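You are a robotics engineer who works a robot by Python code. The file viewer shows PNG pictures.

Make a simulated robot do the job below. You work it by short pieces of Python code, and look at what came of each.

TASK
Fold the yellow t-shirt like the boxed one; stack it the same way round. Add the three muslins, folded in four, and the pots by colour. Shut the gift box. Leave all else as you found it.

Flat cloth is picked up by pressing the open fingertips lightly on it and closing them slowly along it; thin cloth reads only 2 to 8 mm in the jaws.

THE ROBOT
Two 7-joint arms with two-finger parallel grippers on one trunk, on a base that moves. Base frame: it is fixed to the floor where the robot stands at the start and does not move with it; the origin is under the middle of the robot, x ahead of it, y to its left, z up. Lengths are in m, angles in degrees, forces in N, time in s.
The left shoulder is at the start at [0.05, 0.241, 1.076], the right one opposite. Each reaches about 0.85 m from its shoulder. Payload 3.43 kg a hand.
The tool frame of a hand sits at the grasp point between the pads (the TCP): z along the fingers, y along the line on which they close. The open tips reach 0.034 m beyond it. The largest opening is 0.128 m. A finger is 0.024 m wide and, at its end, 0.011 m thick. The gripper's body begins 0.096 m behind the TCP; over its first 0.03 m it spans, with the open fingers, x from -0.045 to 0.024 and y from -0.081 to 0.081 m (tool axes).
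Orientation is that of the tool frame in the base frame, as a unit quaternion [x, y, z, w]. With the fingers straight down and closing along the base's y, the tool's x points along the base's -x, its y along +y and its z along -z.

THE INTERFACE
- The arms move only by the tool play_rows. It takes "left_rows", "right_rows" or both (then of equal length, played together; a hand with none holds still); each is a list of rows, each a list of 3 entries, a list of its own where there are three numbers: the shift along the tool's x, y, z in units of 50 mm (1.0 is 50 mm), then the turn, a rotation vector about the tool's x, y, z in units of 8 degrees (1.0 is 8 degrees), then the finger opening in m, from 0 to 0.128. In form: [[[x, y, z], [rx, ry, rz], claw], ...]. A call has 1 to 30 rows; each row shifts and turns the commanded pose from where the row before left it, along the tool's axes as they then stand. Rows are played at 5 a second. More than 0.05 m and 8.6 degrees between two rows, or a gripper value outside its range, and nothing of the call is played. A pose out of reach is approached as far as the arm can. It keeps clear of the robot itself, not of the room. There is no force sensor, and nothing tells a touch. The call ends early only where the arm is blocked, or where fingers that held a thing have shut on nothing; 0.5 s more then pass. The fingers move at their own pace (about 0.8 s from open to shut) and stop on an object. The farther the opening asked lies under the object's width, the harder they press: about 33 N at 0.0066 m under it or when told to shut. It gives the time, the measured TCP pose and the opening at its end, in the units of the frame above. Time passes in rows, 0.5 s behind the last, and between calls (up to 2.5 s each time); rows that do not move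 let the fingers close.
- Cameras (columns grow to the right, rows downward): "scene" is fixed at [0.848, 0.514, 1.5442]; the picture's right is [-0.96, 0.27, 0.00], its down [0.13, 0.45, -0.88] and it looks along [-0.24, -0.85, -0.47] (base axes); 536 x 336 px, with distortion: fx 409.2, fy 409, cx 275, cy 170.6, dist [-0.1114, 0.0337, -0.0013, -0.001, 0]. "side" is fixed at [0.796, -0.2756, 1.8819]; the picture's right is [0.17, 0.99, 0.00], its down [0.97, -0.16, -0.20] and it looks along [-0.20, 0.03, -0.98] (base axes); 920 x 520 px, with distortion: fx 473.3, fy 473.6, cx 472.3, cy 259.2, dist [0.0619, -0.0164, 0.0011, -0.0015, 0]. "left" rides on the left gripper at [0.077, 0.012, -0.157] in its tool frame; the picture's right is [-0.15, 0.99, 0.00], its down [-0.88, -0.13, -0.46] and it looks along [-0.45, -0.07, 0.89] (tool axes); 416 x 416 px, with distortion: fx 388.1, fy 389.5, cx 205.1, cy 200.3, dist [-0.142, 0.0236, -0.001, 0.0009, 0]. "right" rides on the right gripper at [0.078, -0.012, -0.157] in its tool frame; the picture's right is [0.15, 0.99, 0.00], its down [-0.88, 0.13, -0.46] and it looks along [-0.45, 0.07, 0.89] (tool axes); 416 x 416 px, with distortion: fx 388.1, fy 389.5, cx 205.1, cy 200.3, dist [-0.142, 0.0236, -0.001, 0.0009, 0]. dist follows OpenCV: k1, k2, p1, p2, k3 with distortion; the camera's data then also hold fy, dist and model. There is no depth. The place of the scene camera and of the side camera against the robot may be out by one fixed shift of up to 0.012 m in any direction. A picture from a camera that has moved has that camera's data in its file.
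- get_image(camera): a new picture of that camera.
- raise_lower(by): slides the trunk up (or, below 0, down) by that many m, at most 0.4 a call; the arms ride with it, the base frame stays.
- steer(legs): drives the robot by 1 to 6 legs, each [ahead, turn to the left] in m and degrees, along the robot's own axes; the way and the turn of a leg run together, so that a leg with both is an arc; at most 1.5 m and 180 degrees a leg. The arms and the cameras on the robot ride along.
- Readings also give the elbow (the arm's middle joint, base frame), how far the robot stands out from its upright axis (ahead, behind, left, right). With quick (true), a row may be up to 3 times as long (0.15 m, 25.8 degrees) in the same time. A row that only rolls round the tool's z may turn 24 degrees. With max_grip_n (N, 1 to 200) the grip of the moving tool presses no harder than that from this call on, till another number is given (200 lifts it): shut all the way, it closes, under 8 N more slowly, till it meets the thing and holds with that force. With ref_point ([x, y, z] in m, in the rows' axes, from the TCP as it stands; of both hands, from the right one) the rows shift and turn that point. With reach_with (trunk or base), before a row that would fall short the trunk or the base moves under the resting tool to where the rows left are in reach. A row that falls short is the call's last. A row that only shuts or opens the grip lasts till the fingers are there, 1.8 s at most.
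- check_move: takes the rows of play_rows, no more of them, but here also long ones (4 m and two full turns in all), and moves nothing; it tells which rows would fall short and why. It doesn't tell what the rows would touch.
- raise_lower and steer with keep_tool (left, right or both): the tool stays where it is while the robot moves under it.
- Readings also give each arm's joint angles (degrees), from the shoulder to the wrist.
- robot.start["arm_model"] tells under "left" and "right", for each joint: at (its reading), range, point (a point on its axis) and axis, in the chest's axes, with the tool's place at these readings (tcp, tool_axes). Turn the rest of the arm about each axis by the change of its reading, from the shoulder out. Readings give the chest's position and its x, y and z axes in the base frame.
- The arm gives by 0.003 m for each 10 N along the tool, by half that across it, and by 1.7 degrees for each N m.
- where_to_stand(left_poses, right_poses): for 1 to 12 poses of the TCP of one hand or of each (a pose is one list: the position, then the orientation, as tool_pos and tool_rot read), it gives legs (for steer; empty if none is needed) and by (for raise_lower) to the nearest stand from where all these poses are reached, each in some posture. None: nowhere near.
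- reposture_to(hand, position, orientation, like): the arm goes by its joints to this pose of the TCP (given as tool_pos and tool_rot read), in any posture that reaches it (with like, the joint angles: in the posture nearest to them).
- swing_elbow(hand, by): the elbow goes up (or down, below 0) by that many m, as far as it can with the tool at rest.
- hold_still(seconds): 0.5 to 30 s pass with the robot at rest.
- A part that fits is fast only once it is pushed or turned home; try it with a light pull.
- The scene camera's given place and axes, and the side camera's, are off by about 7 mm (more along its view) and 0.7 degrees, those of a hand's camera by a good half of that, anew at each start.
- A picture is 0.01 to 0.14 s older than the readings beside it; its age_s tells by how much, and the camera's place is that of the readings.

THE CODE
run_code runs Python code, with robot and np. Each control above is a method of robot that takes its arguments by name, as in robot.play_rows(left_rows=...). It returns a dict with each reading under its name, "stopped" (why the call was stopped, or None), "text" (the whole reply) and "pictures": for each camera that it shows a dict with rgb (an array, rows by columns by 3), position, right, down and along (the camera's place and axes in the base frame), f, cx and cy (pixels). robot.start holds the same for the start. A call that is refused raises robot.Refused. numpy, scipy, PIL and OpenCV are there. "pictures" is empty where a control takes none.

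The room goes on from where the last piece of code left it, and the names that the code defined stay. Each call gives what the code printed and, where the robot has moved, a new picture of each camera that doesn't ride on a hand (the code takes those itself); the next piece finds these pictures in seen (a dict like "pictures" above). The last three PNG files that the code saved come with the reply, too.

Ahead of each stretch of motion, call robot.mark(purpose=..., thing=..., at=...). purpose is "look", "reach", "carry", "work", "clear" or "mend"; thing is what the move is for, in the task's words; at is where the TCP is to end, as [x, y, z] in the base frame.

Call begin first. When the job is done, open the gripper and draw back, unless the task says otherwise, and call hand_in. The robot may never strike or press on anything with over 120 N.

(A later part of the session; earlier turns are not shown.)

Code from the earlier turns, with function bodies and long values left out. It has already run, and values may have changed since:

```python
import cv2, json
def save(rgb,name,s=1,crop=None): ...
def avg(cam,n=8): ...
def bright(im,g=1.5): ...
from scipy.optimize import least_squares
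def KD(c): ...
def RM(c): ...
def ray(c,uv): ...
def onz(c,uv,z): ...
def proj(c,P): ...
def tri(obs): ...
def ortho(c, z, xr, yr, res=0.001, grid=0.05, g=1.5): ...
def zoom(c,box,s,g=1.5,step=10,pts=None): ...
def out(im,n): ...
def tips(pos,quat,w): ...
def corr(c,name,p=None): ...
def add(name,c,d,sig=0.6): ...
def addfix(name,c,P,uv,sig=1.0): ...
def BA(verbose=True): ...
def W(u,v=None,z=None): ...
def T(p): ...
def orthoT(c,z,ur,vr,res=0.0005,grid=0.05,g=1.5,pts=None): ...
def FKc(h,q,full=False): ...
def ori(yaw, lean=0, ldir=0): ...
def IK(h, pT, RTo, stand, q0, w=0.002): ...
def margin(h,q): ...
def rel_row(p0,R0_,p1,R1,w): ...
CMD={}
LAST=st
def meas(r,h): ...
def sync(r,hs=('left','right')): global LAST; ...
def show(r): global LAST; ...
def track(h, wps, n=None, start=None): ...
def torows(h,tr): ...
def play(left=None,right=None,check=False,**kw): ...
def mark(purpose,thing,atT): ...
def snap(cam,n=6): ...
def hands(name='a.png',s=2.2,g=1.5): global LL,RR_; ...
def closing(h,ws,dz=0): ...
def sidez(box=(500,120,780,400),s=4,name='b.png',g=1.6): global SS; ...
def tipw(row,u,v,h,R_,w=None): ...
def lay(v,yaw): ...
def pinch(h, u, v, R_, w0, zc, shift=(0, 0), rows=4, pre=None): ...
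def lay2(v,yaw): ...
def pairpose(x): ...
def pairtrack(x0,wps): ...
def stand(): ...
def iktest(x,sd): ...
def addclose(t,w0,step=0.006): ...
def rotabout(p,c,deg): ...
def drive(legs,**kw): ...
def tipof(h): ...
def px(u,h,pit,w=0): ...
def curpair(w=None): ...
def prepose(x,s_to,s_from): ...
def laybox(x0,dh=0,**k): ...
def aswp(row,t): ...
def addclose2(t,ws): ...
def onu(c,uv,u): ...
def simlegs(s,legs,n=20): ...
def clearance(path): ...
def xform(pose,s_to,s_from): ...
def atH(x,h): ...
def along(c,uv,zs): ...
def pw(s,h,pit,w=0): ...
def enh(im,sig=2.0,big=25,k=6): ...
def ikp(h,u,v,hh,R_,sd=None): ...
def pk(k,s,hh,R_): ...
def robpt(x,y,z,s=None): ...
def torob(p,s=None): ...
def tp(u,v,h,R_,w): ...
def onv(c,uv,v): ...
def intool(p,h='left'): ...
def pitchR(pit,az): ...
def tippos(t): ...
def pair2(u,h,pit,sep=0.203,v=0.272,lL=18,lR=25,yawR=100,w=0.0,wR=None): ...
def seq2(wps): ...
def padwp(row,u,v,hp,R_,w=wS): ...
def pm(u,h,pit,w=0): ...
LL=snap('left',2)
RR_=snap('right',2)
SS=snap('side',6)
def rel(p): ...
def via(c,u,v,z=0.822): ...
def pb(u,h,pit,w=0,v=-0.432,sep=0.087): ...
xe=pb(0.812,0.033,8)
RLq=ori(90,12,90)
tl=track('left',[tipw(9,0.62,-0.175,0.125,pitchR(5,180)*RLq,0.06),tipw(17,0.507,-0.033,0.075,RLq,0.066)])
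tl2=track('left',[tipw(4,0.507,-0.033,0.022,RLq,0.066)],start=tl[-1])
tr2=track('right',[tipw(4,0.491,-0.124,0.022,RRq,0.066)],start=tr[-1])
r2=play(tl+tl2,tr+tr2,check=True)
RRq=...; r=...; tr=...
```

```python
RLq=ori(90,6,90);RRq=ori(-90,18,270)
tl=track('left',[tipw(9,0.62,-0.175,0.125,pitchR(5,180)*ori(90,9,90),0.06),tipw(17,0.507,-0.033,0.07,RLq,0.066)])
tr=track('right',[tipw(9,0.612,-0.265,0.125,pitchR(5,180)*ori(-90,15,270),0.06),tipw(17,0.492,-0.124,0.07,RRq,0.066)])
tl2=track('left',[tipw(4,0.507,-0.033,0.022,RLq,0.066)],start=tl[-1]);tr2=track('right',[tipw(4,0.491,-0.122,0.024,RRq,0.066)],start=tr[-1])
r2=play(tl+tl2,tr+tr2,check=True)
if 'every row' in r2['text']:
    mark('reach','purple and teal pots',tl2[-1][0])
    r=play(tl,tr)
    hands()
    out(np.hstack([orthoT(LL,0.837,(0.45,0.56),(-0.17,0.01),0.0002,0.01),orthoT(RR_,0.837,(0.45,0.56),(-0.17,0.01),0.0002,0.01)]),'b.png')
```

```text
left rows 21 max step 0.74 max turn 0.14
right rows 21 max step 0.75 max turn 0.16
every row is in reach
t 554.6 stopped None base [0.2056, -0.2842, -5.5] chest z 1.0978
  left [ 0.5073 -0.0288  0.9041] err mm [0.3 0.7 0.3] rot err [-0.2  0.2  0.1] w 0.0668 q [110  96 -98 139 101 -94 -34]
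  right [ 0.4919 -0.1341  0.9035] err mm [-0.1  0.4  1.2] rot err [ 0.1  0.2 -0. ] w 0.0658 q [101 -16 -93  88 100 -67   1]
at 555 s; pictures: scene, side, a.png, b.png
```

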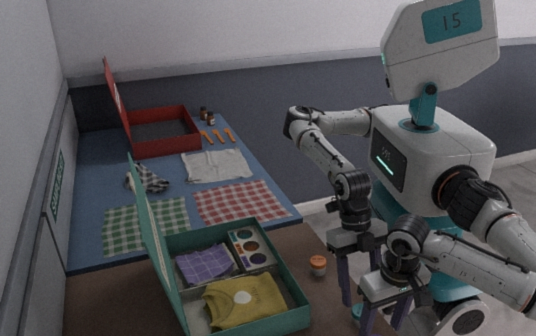

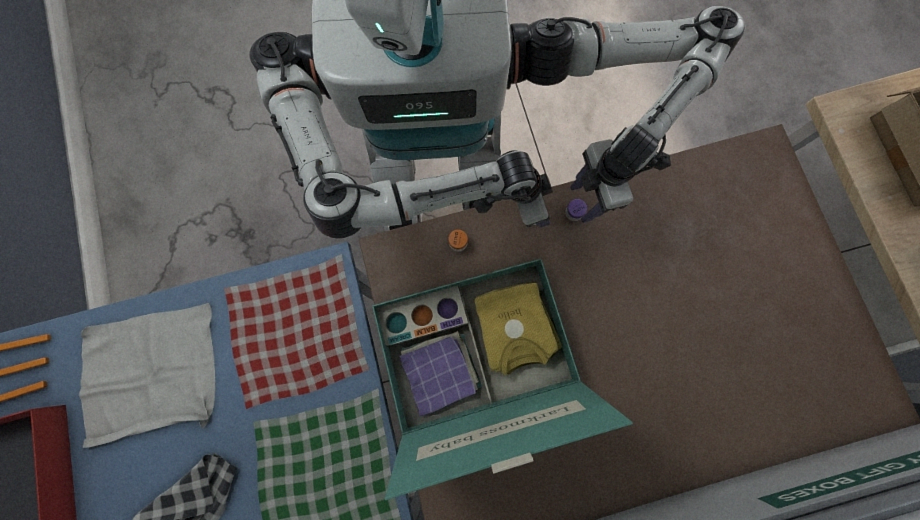

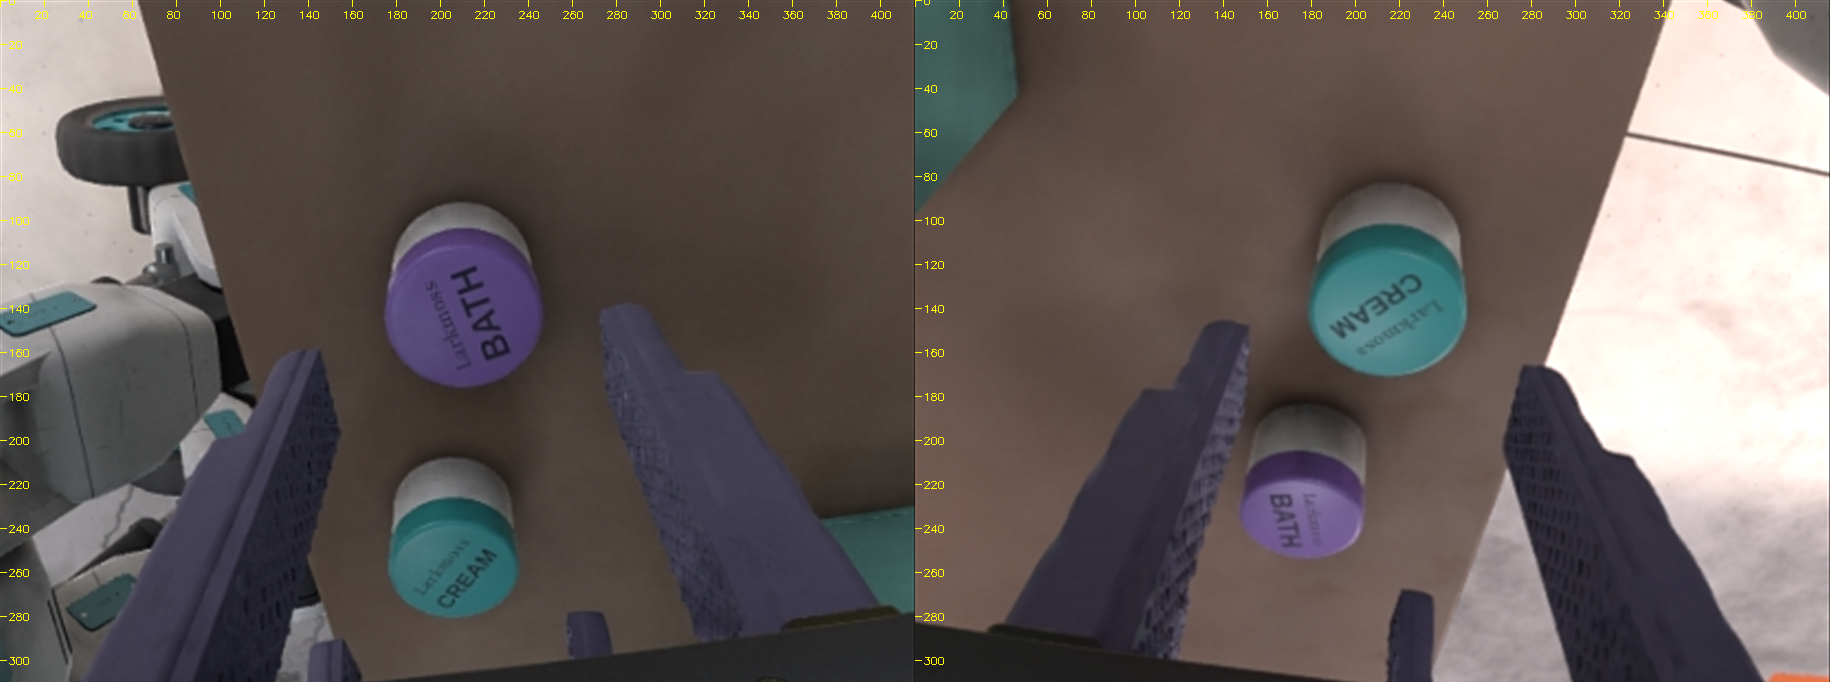

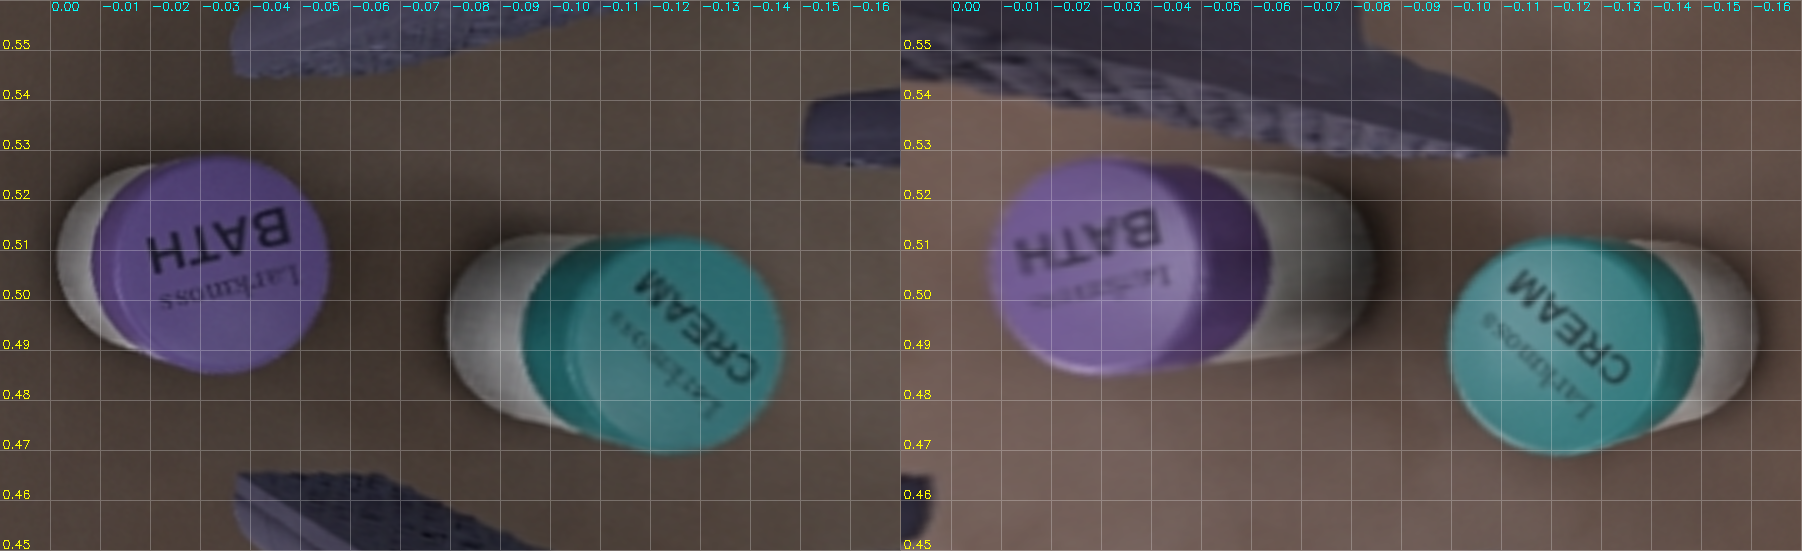

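```python
Lpot,Rpot=LL,RR_
tl=track('left',[tipw(5,0.507,-0.0325,0.0225,RLq,0.062)]);tr=track('right',[tipw(5,0.491,-0.1205,0.0245,RRq,0.062)])
ws=[0.053,0.046,0.038,0.035,0.035]
r=play(addclose2(tl,ws),addclose2(tr,ws))
hands()
Lg,Rg=LL,RR_
out(np.hstack([orthoT(LL,0.8405,(0.45,0.56),(-0.17,0.01),0.0002,0.01),orthoT(RR_,0.8405,(0.45,0.56),(-0.17,0.01),0.0002,0.01)]),'b.png')
```

```text
t 558.2 stopped None base [0.2056, -0.2842, -5.5] chest z 1.0978
  left [ 0.5071 -0.0279  0.8566] err mm [0.1 1.  0.3] rot err [-0.1  0.4  0.1] w 0.0423 q [ 103   96 -104  140   92  -86  -35]
  right [ 0.4909 -0.1304  0.8578] err mm [-0.1  0.6  1. ] rot err [ 0.1  0.4 -0.2] w 0.0423 q [ 96 -17 -97  87  96 -63   2]
at 558 s; pictures: scene, side, a.png, b.png
```

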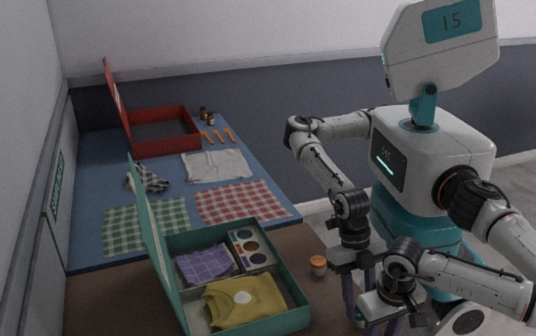

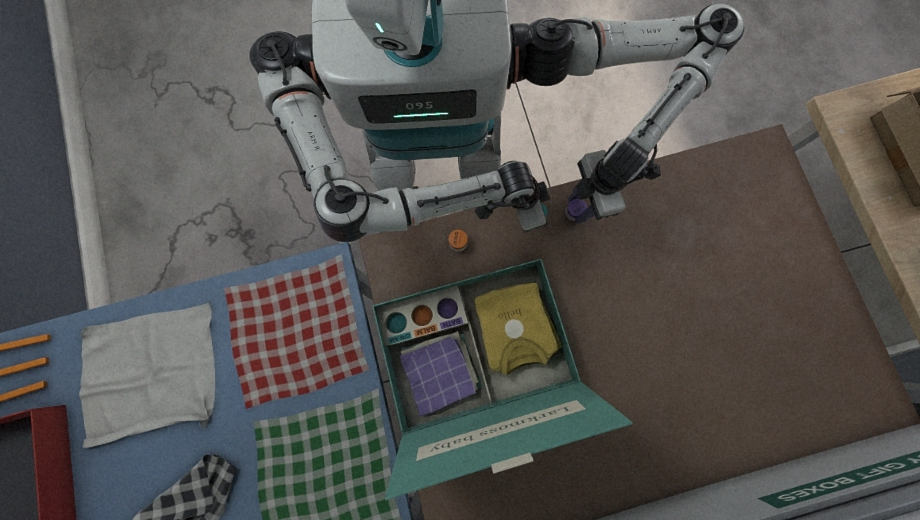

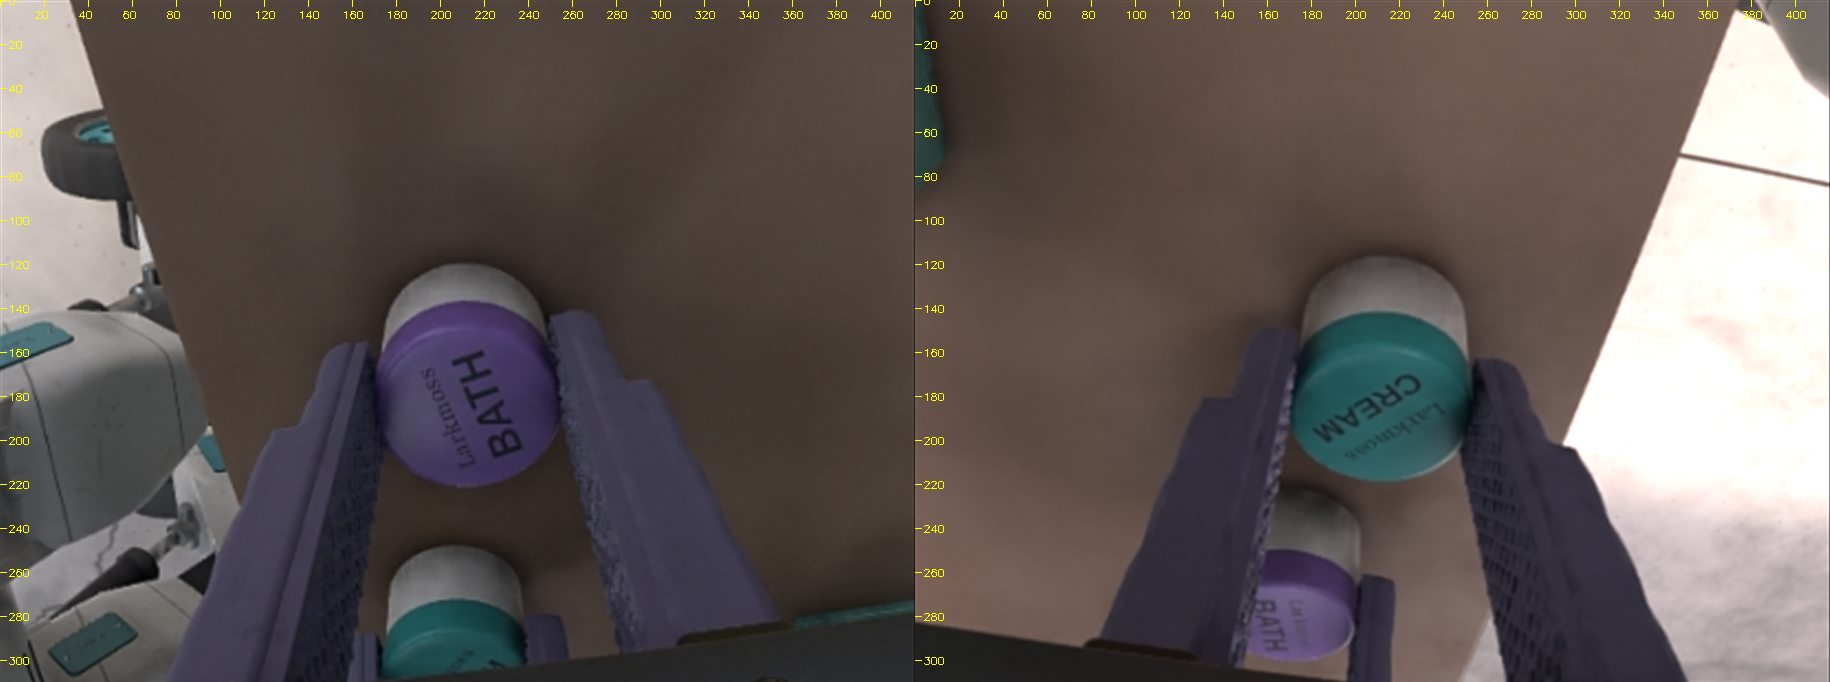

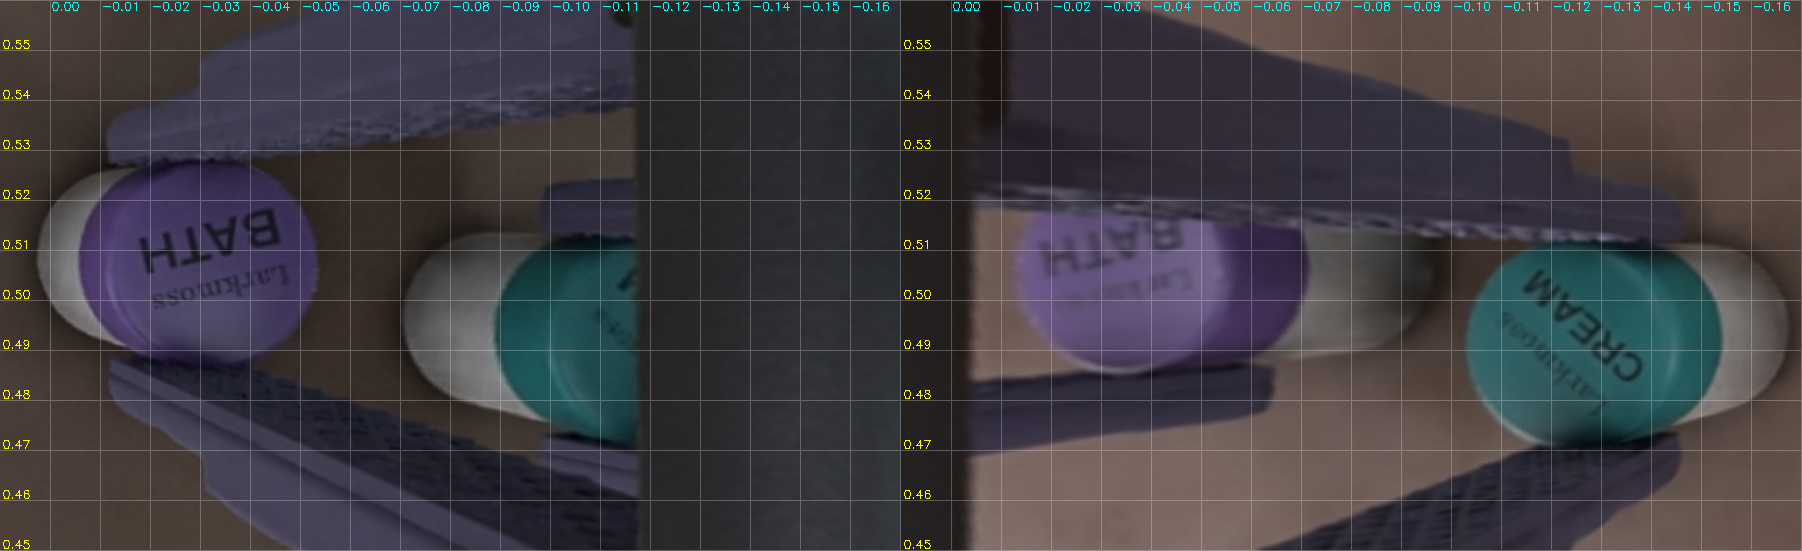

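```python
def edgefit(c,z,cen,r0,angs,pol,chan=None,span=0.004):
    # radial edge search in plane z; returns points
    im=c['rgb'].astype(np.float32);g_=im.mean(2) if chan is None else im@np.array(chan,np.float32)
    pts=[]
    for a in np.radians(angs):
        rs=np.arange(r0-span,r0+span,0.0001);P_=np.c_[cen[0]+rs*np.cos(a),cen[1]+rs*np.sin(a),np.full(len(rs),z)]
        uv=proj(c,W(P_)).astype(np.float32);val=cv2.remap(g_,uv[:,0][None],uv[:,1][None],cv2.INTER_LINEAR)[0]
        d=np.gradient(cv2.GaussianBlur(val[None],(0,0),3)[0])*pol;k=np.argmax(d[4:-4])+4;pts.append(P_[k,:2])
    return np.array(pts)
def circfit(pts,r=None):
    f=lambda x:np.hypot(*(pts-x[:2]).T)-(r or x[2])
    s=least_squares(f,np.r_[pts.mean(0),0.022][: (2 if r else 3)] if r is None else np.array(CEN),loss='soft_l1',f_scale=0.0003);return s.x,np.abs(f(s.x)).mean()
for nm,c,cen,angs in [('L',Lg,(0.507,-0.0325),np.arange(30,151,5)),('R',Rg,(0.491,-0.1225),np.arange(210,331,5))]:
    pts=edgefit(c,0.801,cen,0.0213,angs,-1);CEN=cen
    s=least_squares(lambda x:np.hypot(*(pts-x[:2]).T)-x[2],np.r_[cen,0.021]);print(nm,'free',s.x.round(4),'fixed r',circfit(pts,0.021)[0].round(4))
print(meas(LAST,'left')[0],meas(LAST,'right')[0])
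out(np.hstack([orthoT(Lg,0.801,(0.47,0.54),(-0.07,0.0),0.0001,0.01,2),orthoT(Rg,0.801,(0.455,0.525),(-0.16,-0.09),0.0001,0.01,2)]),'b.png')
```

```text
L free [ 0.5069 -0.0342  0.0215] fixed r [ 0.5069 -0.0336]
R free [ 0.4907 -0.121   0.0216] fixed r [ 0.4906 -0.1217]
[ 0.5071 -0.0279  0.8566] [ 0.4909 -0.1304  0.8578]
Traceback (most recent call last):
  File "code187", line 18, in <module>
    out(np.hstack([orthoT(Lg,0.801,(0.47,0.54),(-0.07,0.0),0.0001,0.01,2),orthoT(Rg,0.801,(0.455,0.525),(-0.16,-0.09),0.0001,0.01,2)]),'b.png')
        ~~~~~~~~~^^^^^^^^^^^^^^^^^^^^^^^^^^^^^^^^^^^^^^^^^^^^^^^^^^^^^^^^^^^^^^^^^^^^^^^^^^^^^^^^^^^^^^^^^^^^^^^^^^^^^^^^^^^^^^^^^^^^^
ValueError: all the input array dimensions except for the concatenation axis must match exactly, but along dimension 0, the array at index 0 has size 701 and the array at index 1 has size 700
at 558 s; pictures: none, as the robot has not moved
```

```python
OFF={'left':np.array([-0.0002,-0.0051,-0.0566]),'right':np.array([-0.0002,0.0082,-0.0578])}
RQ={'left':RLq,'right':RRq}
def potwp(h,row,u,v,zb,w=None): return (row,np.array([u,v,zb])-OFF[h],RQ[h],w)
HOLE={'left':(0.6515,-0.3835),'right':(0.652,-0.499)}
tl=track('left',[potwp('left',6,0.522,-0.055,0.885),potwp('left',12,0.60,-0.25,0.902),potwp('left',17,0.649,-0.375,0.889),potwp('left',20,*HOLE['left'],0.862)])
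tr=track('right',[potwp('right',6,0.510,-0.152,0.885),potwp('right',12,0.595,-0.36,0.902),potwp('right',17,0.649,-0.491,0.889),potwp('right',20,*HOLE['right'],0.862)])
r=play(tl,tr,check=True)
for h,t in (('left',tl),('right',tr)): print(h,[(t[k][0]+OFF[h]).round(3).tolist() for k in range(6,20,2)])
if 'every row' in r['text']:
    mark('carry','purple and teal pots',tl[-1][0])
    r=play(tl,tr);hands()
    out(np.hstack([orthoT(LL,0.841,(0.60,0.70),(-0.47,-0.33),0.00016,0.01,2)[:620],orthoT(RR_,0.841,(0.60,0.70),(-0.55,-0.41),0.00016,0.01,2)[:620]]),'b.png')
```

```text
left rows 20 max step 0.88 max turn 0.0
right rows 20 max step 0.93 max turn 0.0
every row is in reach
left [[0.529, -0.07, 0.89], [0.556, -0.136, 0.897], [0.587, -0.217, 0.901], [0.612, -0.28, 0.901], [0.636, -0.341, 0.897], [0.649, -0.375, 0.889], [0.651, -0.382, 0.868]]
right [[0.518, -0.169, 0.89], [0.547, -0.24, 0.897], [0.581, -0.325, 0.901], [0.608, -0.392, 0.901], [0.635, -0.456, 0.897], [0.649, -0.491, 0.889], [0.652, -0.498, 0.868]]
STOPPED time_s: 559.5
left_tool_pos: [0.5186, 0.0148, 0.9256]
left_tool_rot: [0.666, 0.744, -0.037, 0.037]
left_gripper_width: 0.0423
left_joint angles: [108.9, 90.7, -93.6, 136.7, 104.6, -95.7, -31.0]
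left_elbow: [0.322, 0.26, 1.101]
right_tool_pos: [0.5165, -0.094, 0.9273]
right_tool_rot: [0.733, -0.661, -0.118, -0.105]
right_gripper_width: 0.0353
right_joint angles: [102.0, -12.6, -90.1, 88.0, 102.3, -69.5, -0.9]
right_elbow: [0.532, -0.468, 1.159]
left joints allow a turn about the tool's z of: [140.0, -200.0]
right joints allow a turn about the tool's z of: [180.0, -170.0]
trunk travel left (down, up): [-0.268, 0.133]
robot x, y, heading: [0.2056, -0.2842, -5.5]
stands out: [0.4, 0.28, 0.61, 0.3]
chest position: [0.206, -0.2829, 1.0971]
chest axes: [[0.9958, -0.0916, -0.0002], [0.0916, 0.9958, 0.0001], [0.0002, -0.0001, 1.0]]
stopped in row 5 (right hand): the held thing left the tool; the commanded pose is now the measured one
t 559.5 stopped stopped in row 5 (right hand): the held thing left the tool; the commanded pose is now the measured one base [0.2056, -0.2842, -5.5] chest z 1.0971
  left [ 0.5172 -0.0413  0.9256] err mm [-134.5  337.1    7. ] rot err [0.  0.3 0.1] w 0.0423 q [109  91 -94 137 105 -96 -31]
  right [ 0.5033 -0.1492  0.9273] err mm [-148.9  358.     7.5] rot err [ 0.2  0.1 -0.3] w 0.0353 q [102 -13 -90  88 102 -70  -1]
at 560 s; pictures: scene, side, a.png, b.png
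```

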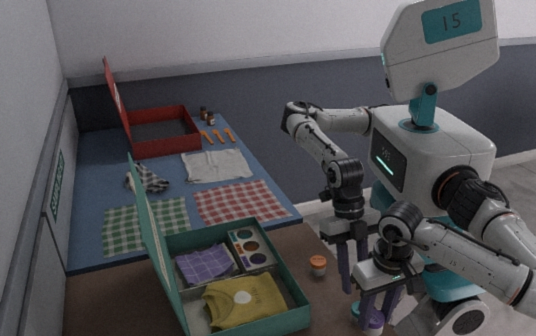

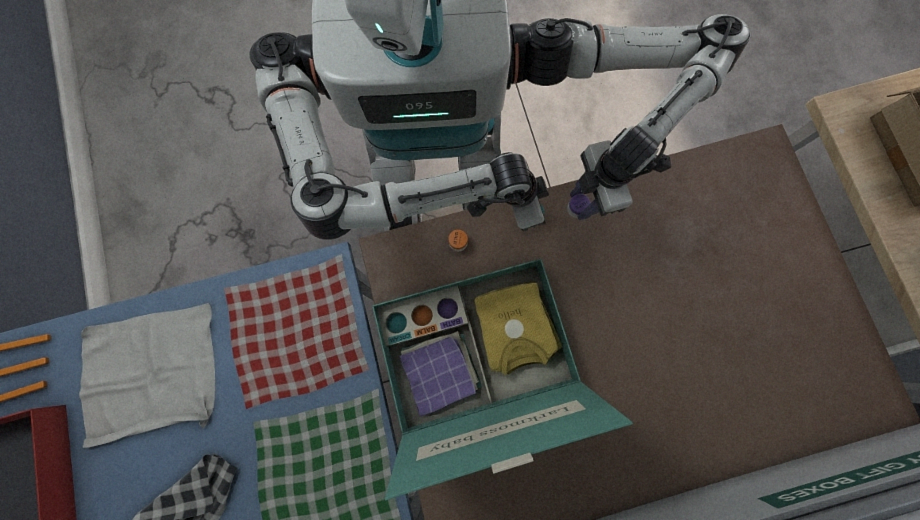

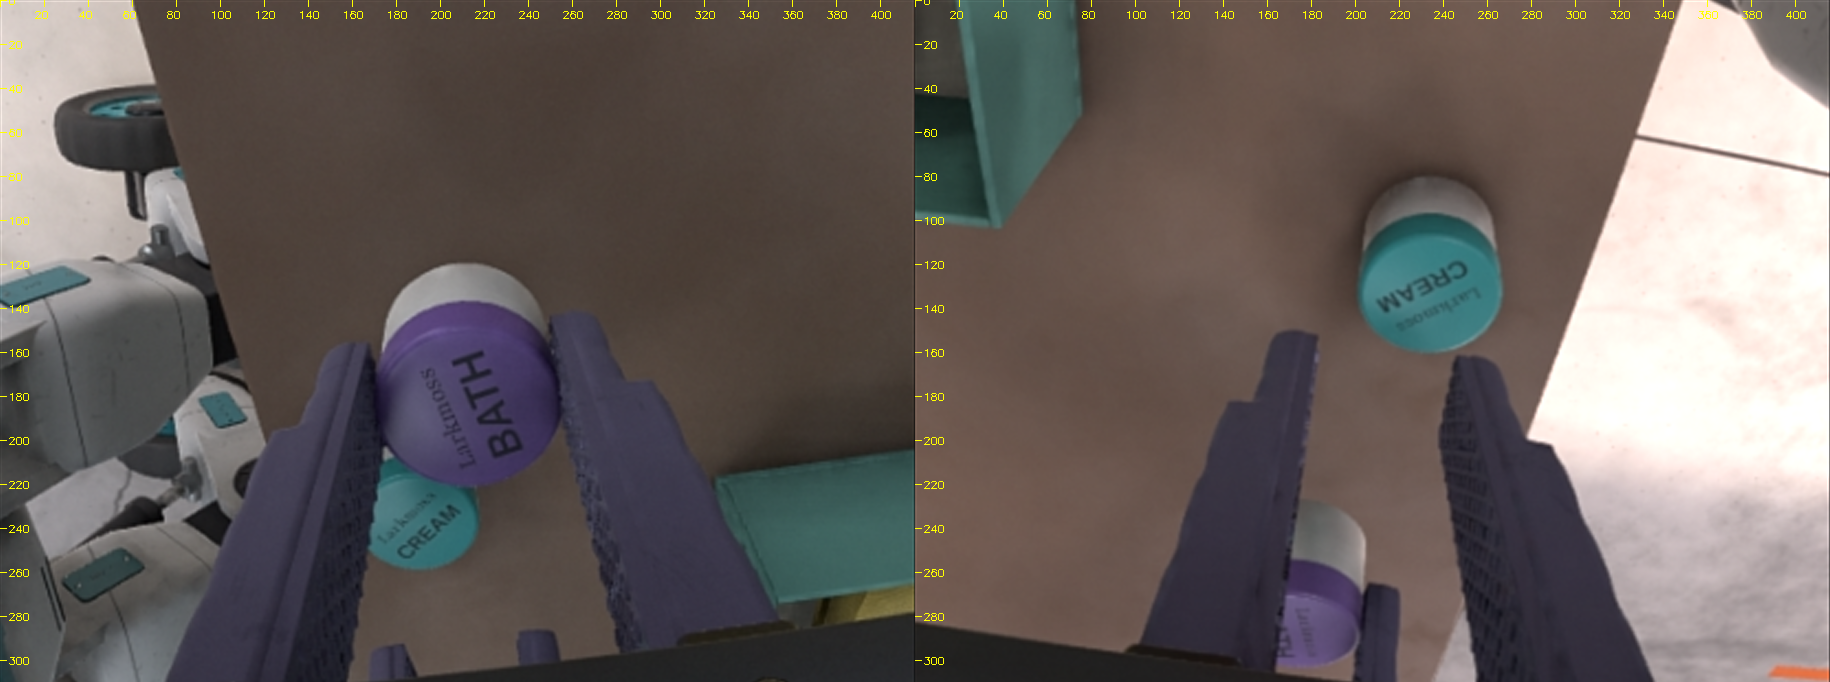

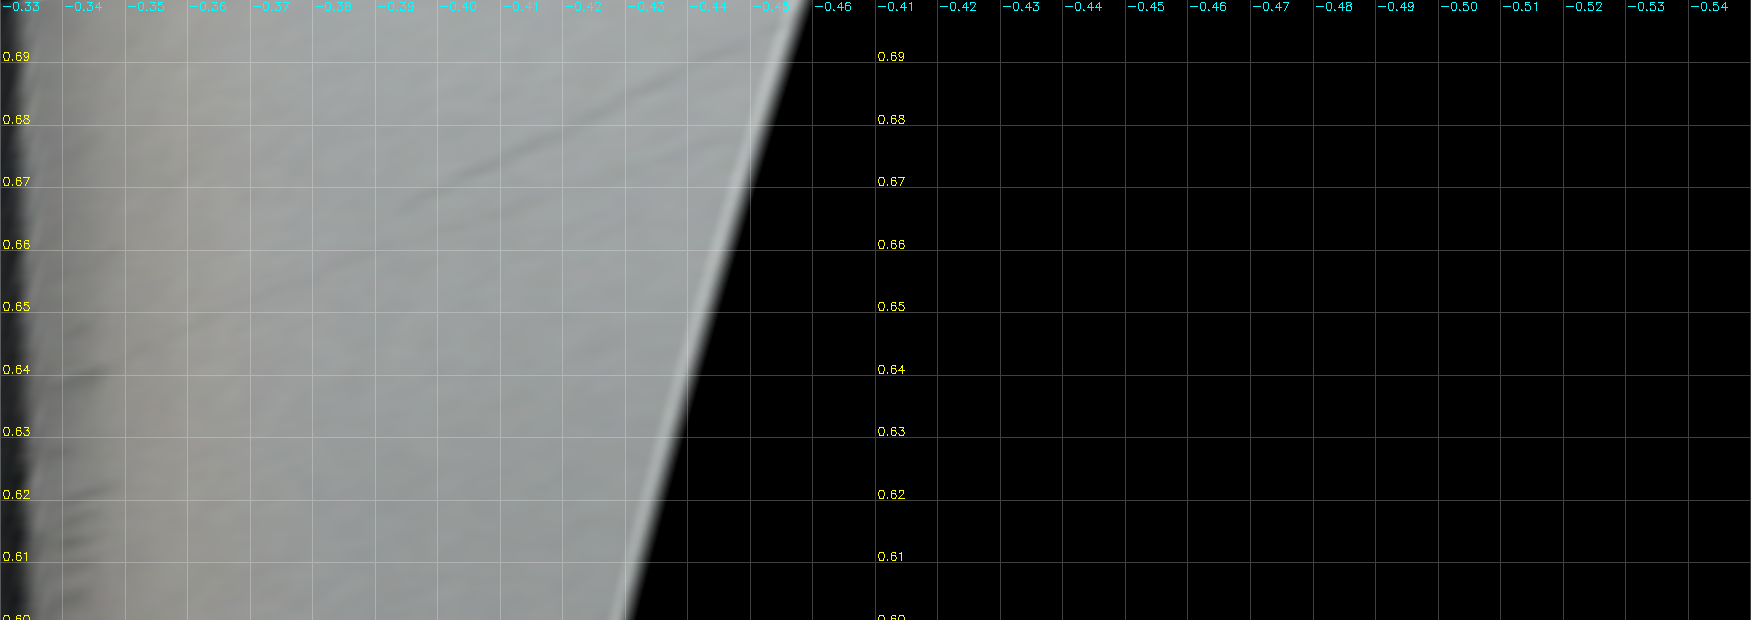

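```python
out(np.hstack([orthoT(LL,0.8395,(0.45,0.54),(-0.17,-0.08),0.00015,0.01,1.8)[:595,:595],orthoT(RR_,0.8395,(0.45,0.54),(-0.17,-0.08),0.00015,0.01,1.8)[:595,:595]]),'b.png')
out(np.hstack([zoom(Rg,(140,100,300,240),5.5,2.0,10),zoom(Lg,(135,100,295,240),5.5,2.0,10)]),'a.png')
pts=edgefit(RR_,0.801,(0.491,-0.124),0.0213,np.arange(215,326,5),-1,span=0.006)
s=least_squares(lambda x:np.hypot(*(pts-x[:2]).T)-0.0215,np.r_[0.491,-0.124],loss='soft_l1',f_scale=0.0003);print(s.x)
print(CMD)
```

```text
[ 0.4882 -0.128 ]
{'left': [array([ 0.5172, -0.0413,  0.9256]), Rotation.from_matrix(array([[-0.0026,  1.    , -0.0055],
                            [ 0.9945,  0.002 , -0.1044],
                            [-0.1044, -0.0058, -0.9945]])), 0.035], 'right': [array([ 0.5033, -0.1492,  0.9273]), Rotation.from_matrix(array([[-0.0051, -1.    , -0.0005],
                            [-0.95  ,  0.0047,  0.3121],
                            [-0.3121,  0.0021, -0.9501]])), 0.035]}
at 560 s; pictures: b.png, a.png
```

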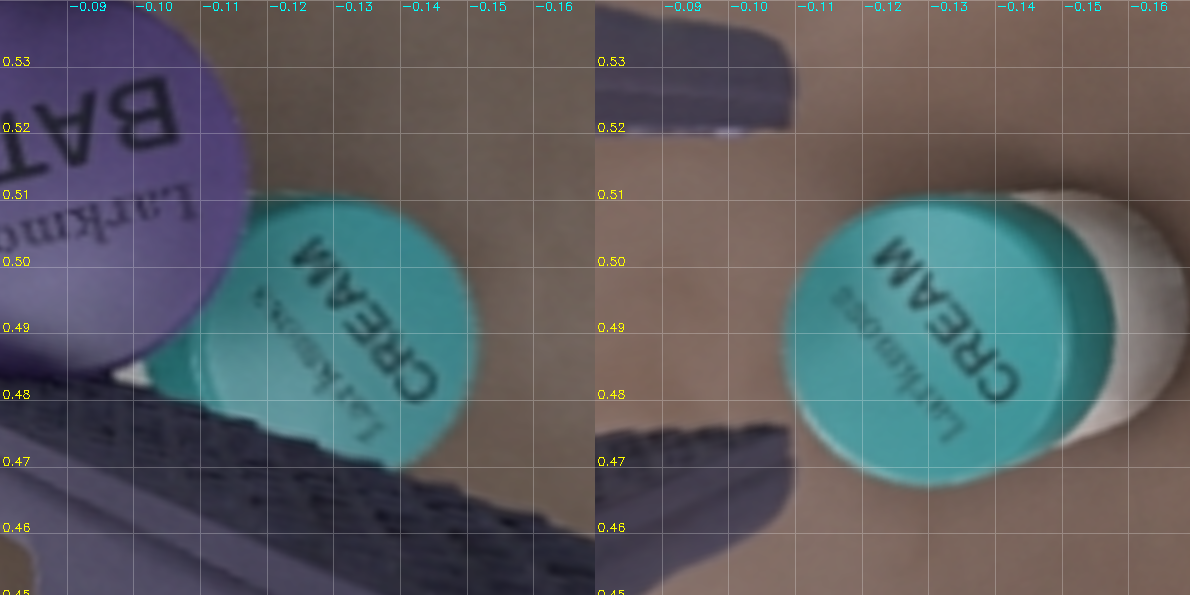

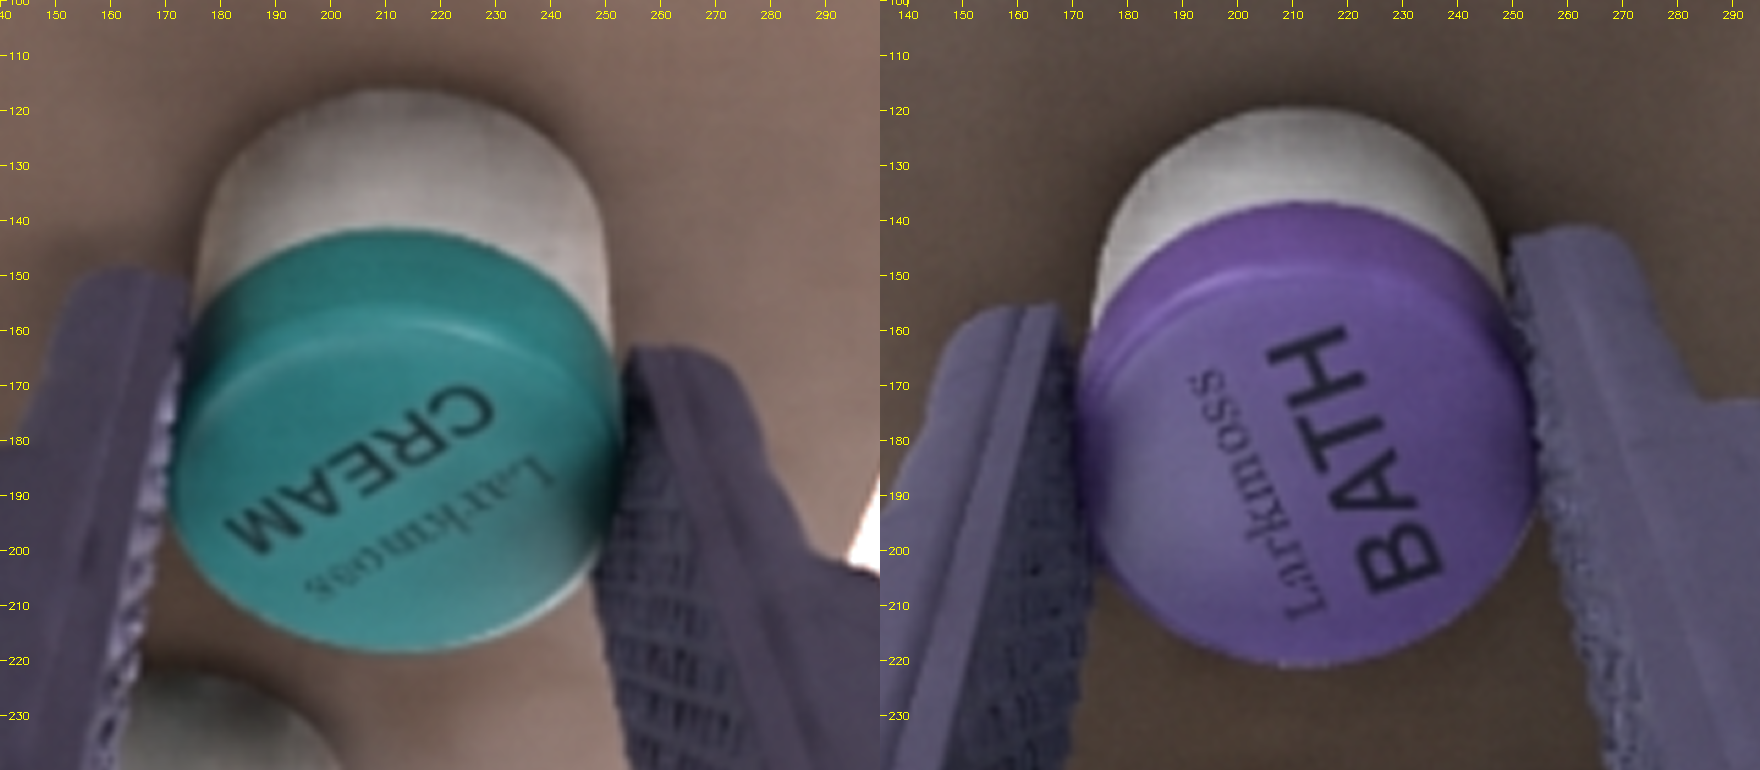

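```python
hands('a.png')
sidez((380,60,800,420),2.6,'b.png')
SC=snap('scene');out(zoom(SC,(0,0,536,336),2.2,1.4,40),'c.png')
```

```text
at 560 s; pictures: a.png, b.png, c.png
```

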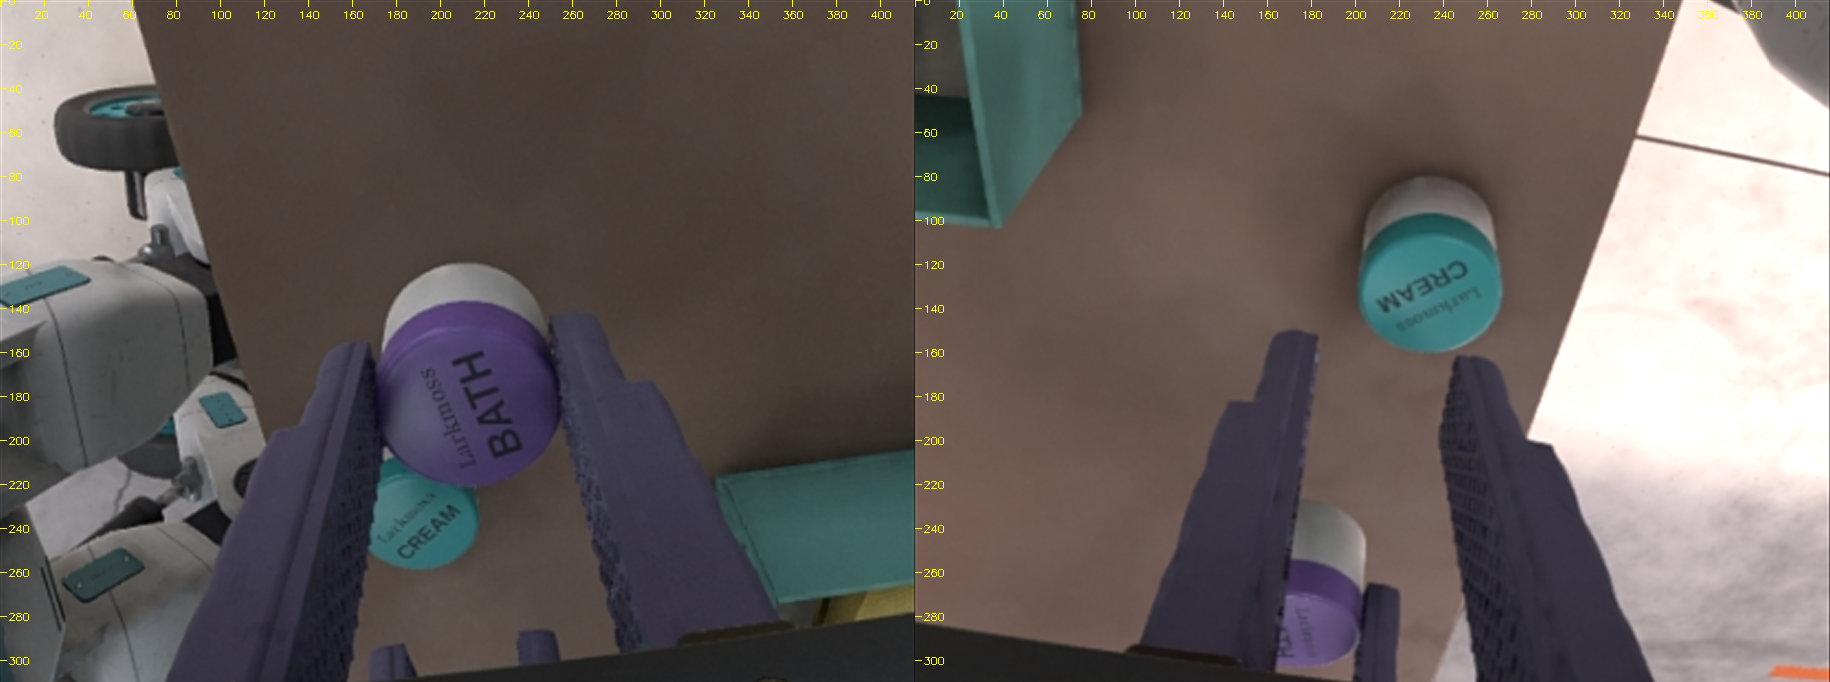

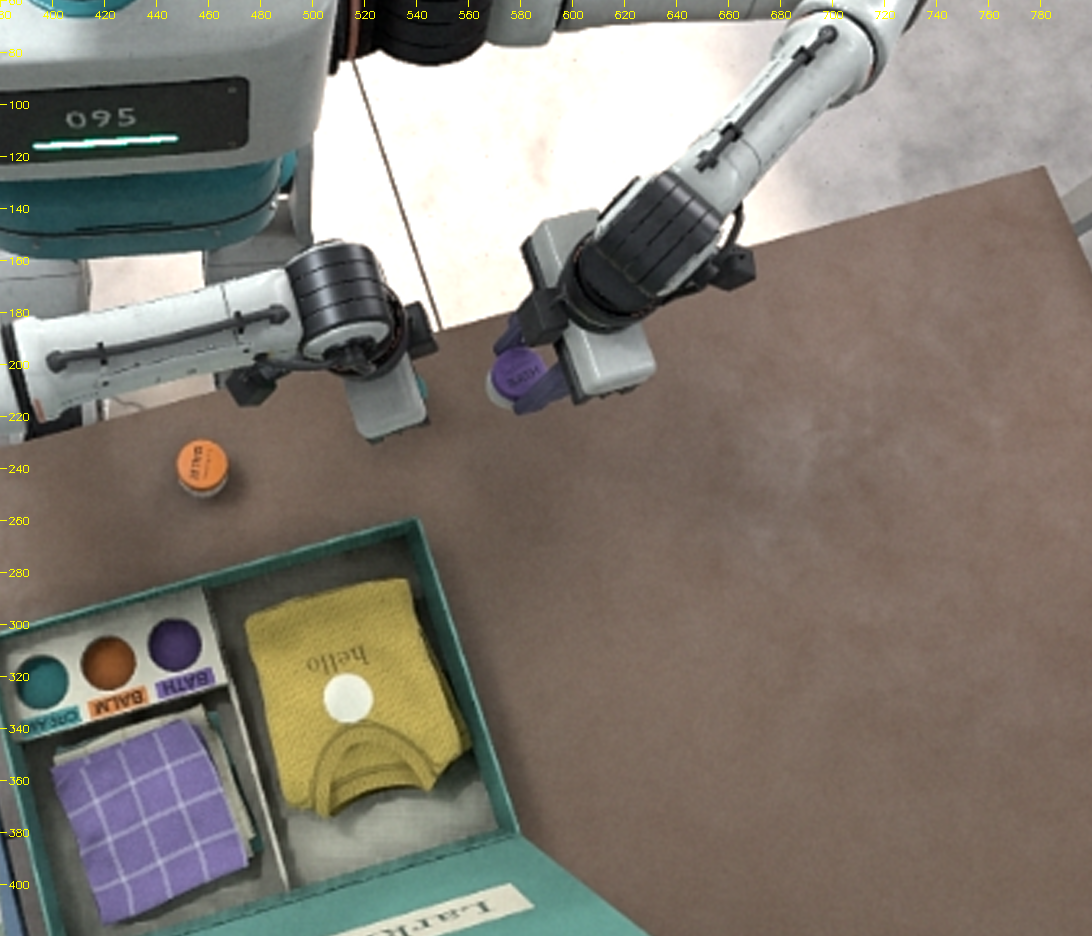

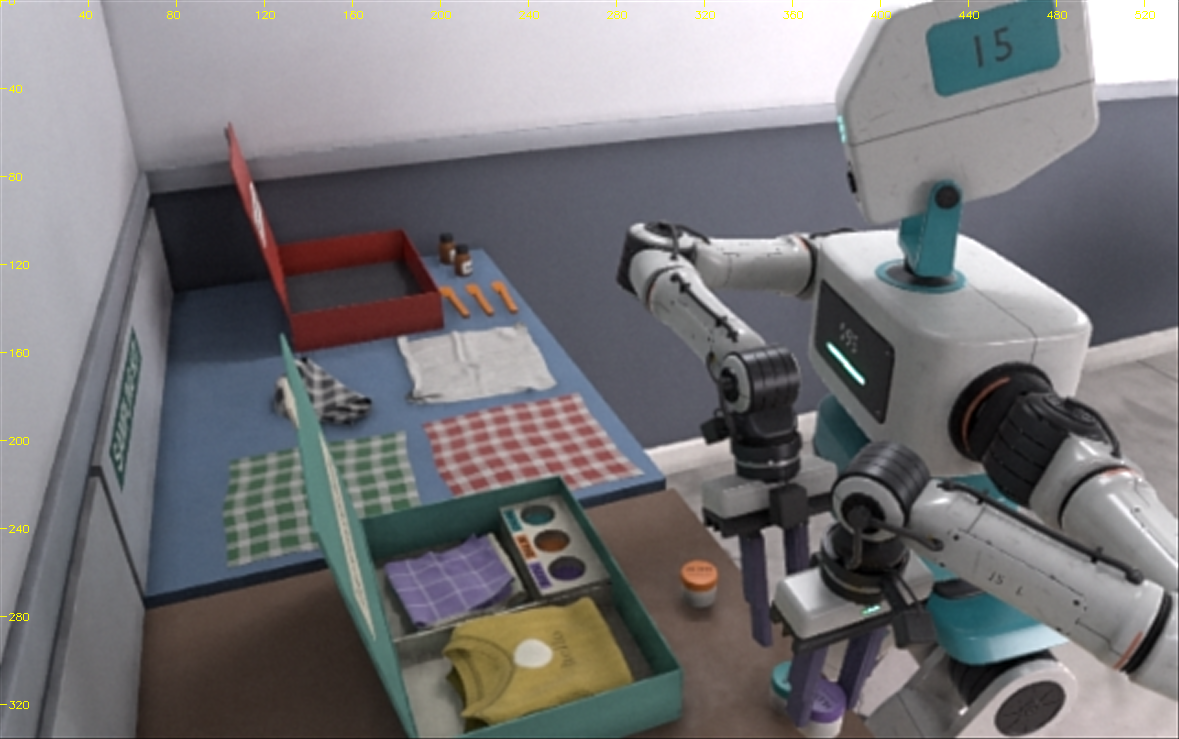

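```python
a=orthoT(RR_,0.8395,(0.45,0.53),(-0.17,-0.09),0.0002,0.01,1.5)
b=orthoT(LL,0.8395,(0.45,0.53),(-0.17,-0.09),0.0002,0.01,1.5)
n=min(a.shape[0],b.shape[0]);
c_=orthoT(SS,0.8395,(0.46,0.54),(-0.36,-0.28),0.0002,0.01,1.5)
n=min(n,c_.shape[0])
out(np.hstack([a[:n],b[:n],c_[:n]]),'a.png')
def cfit(P):
    A=np.c_[2*P,np.ones(len(P))];s=np.linalg.lstsq(A,(P**2).sum(1),rcond=None)[0];r=np.sqrt(s[2]+s[0]**2+s[1]**2)
    return s[:2].round(4),round(r,4),np.round(np.std(np.linalg.norm(P-s[:2],axis=1)),5)
P=edgefit(RR_,0.8395,(0.489,-0.130),0.0213,np.arange(0,181,10),-1,chan=[-1,0.5,0.5]);print(cfit(P))
for lean in (10,14,18):
    Rq=ori(-90,lean,270)
    t=track('right',[tipw(6,0.489,-0.130,0.06,Rq,0.07),tipw(12,0.489,-0.130,0.018,Rq,0.07)])
    r=play(None,t,check=True)
```

```text
(array([ 0.4888, -0.13  ]), np.float64(0.0215), np.float64(0.0001))
right rows 12 max step 0.18 max turn 0.25
right hand would fall short: row 4, 5, 6 (row 4: the arm would meet the robot's body; short by 0.006 m and 1.0 degrees; no clear posture reaches the last pose from here; it does with the tool turned by [9.0, 12.0, 2.0] degrees about the base axes; with reach_with the robot looks for a place from which the rows are in reach)
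right rows 12 max step 0.18 max turn 0.13
every row is in reach
right rows 12 max step 0.18 max turn 0.01
every row is in reach
at 560 s; pictures: scene, side, a.png
```

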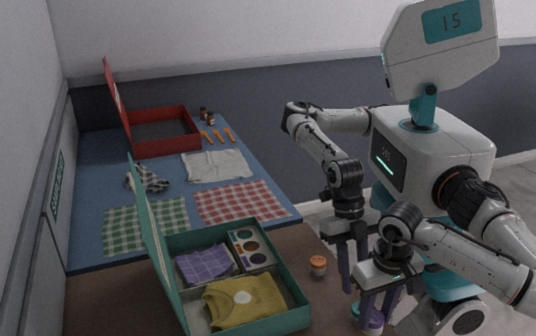

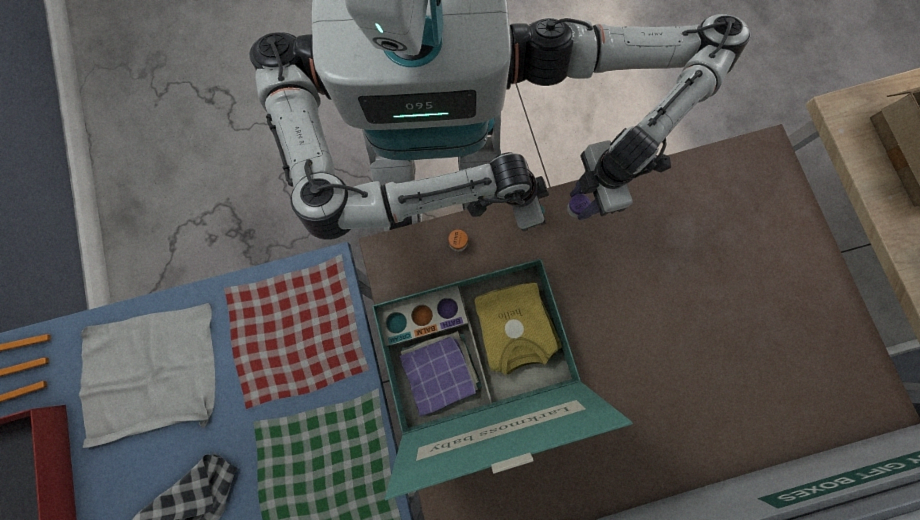

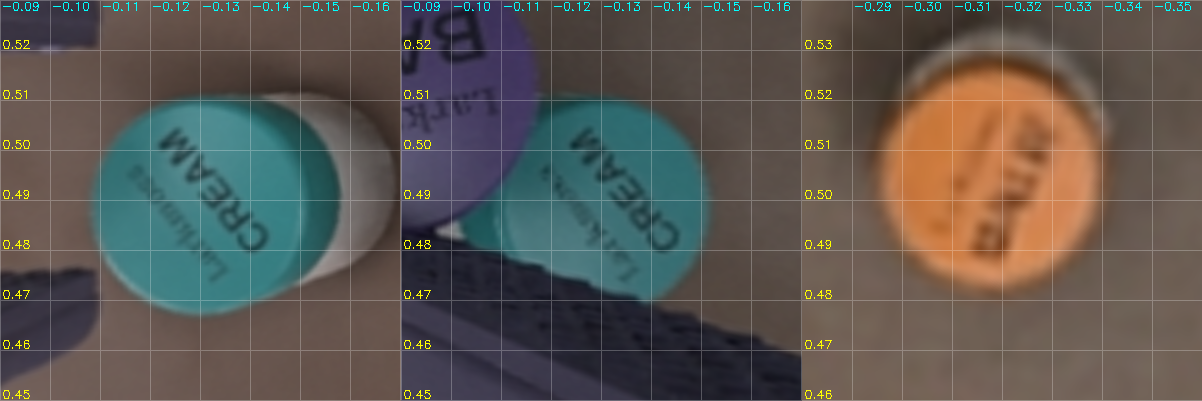

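```python
RRq=ori(-90,14.5,270)
wp=[tipw(4,0.4895,-0.1305,0.058,RRq,0.072),tipw(9,0.4889,-0.1272,0.018,RRq,0.066)]
t=track('right',wp)
r=play(None,t,check=True)
if 'every row' in r['text']:
    mark('mend','teal pot',t[-1][0])
    r=play(None,t)
    hands('a.png')
```

```text
right rows 9 max step 0.27 max turn 0.16
every row is in reach
t 562.1 stopped None base [0.2056, -0.2842, -5.5] chest z 1.0979
  left [ 0.5173 -0.0411  0.9255] err mm [ 0.1  0.2 -0.1] rot err [-0.1  0.1 -0. ] w 0.0423 q [109  91 -94 137 104 -96 -31]
  right [ 0.4891 -0.1359  0.8506] err mm [ 0.2 -0.2 -0.3] rot err [-0.1 -0.  -0.1] w 0.0655 q [ 90 -18 -93  86  90 -72   2]
at 562 s; pictures: scene, side, a.png
```

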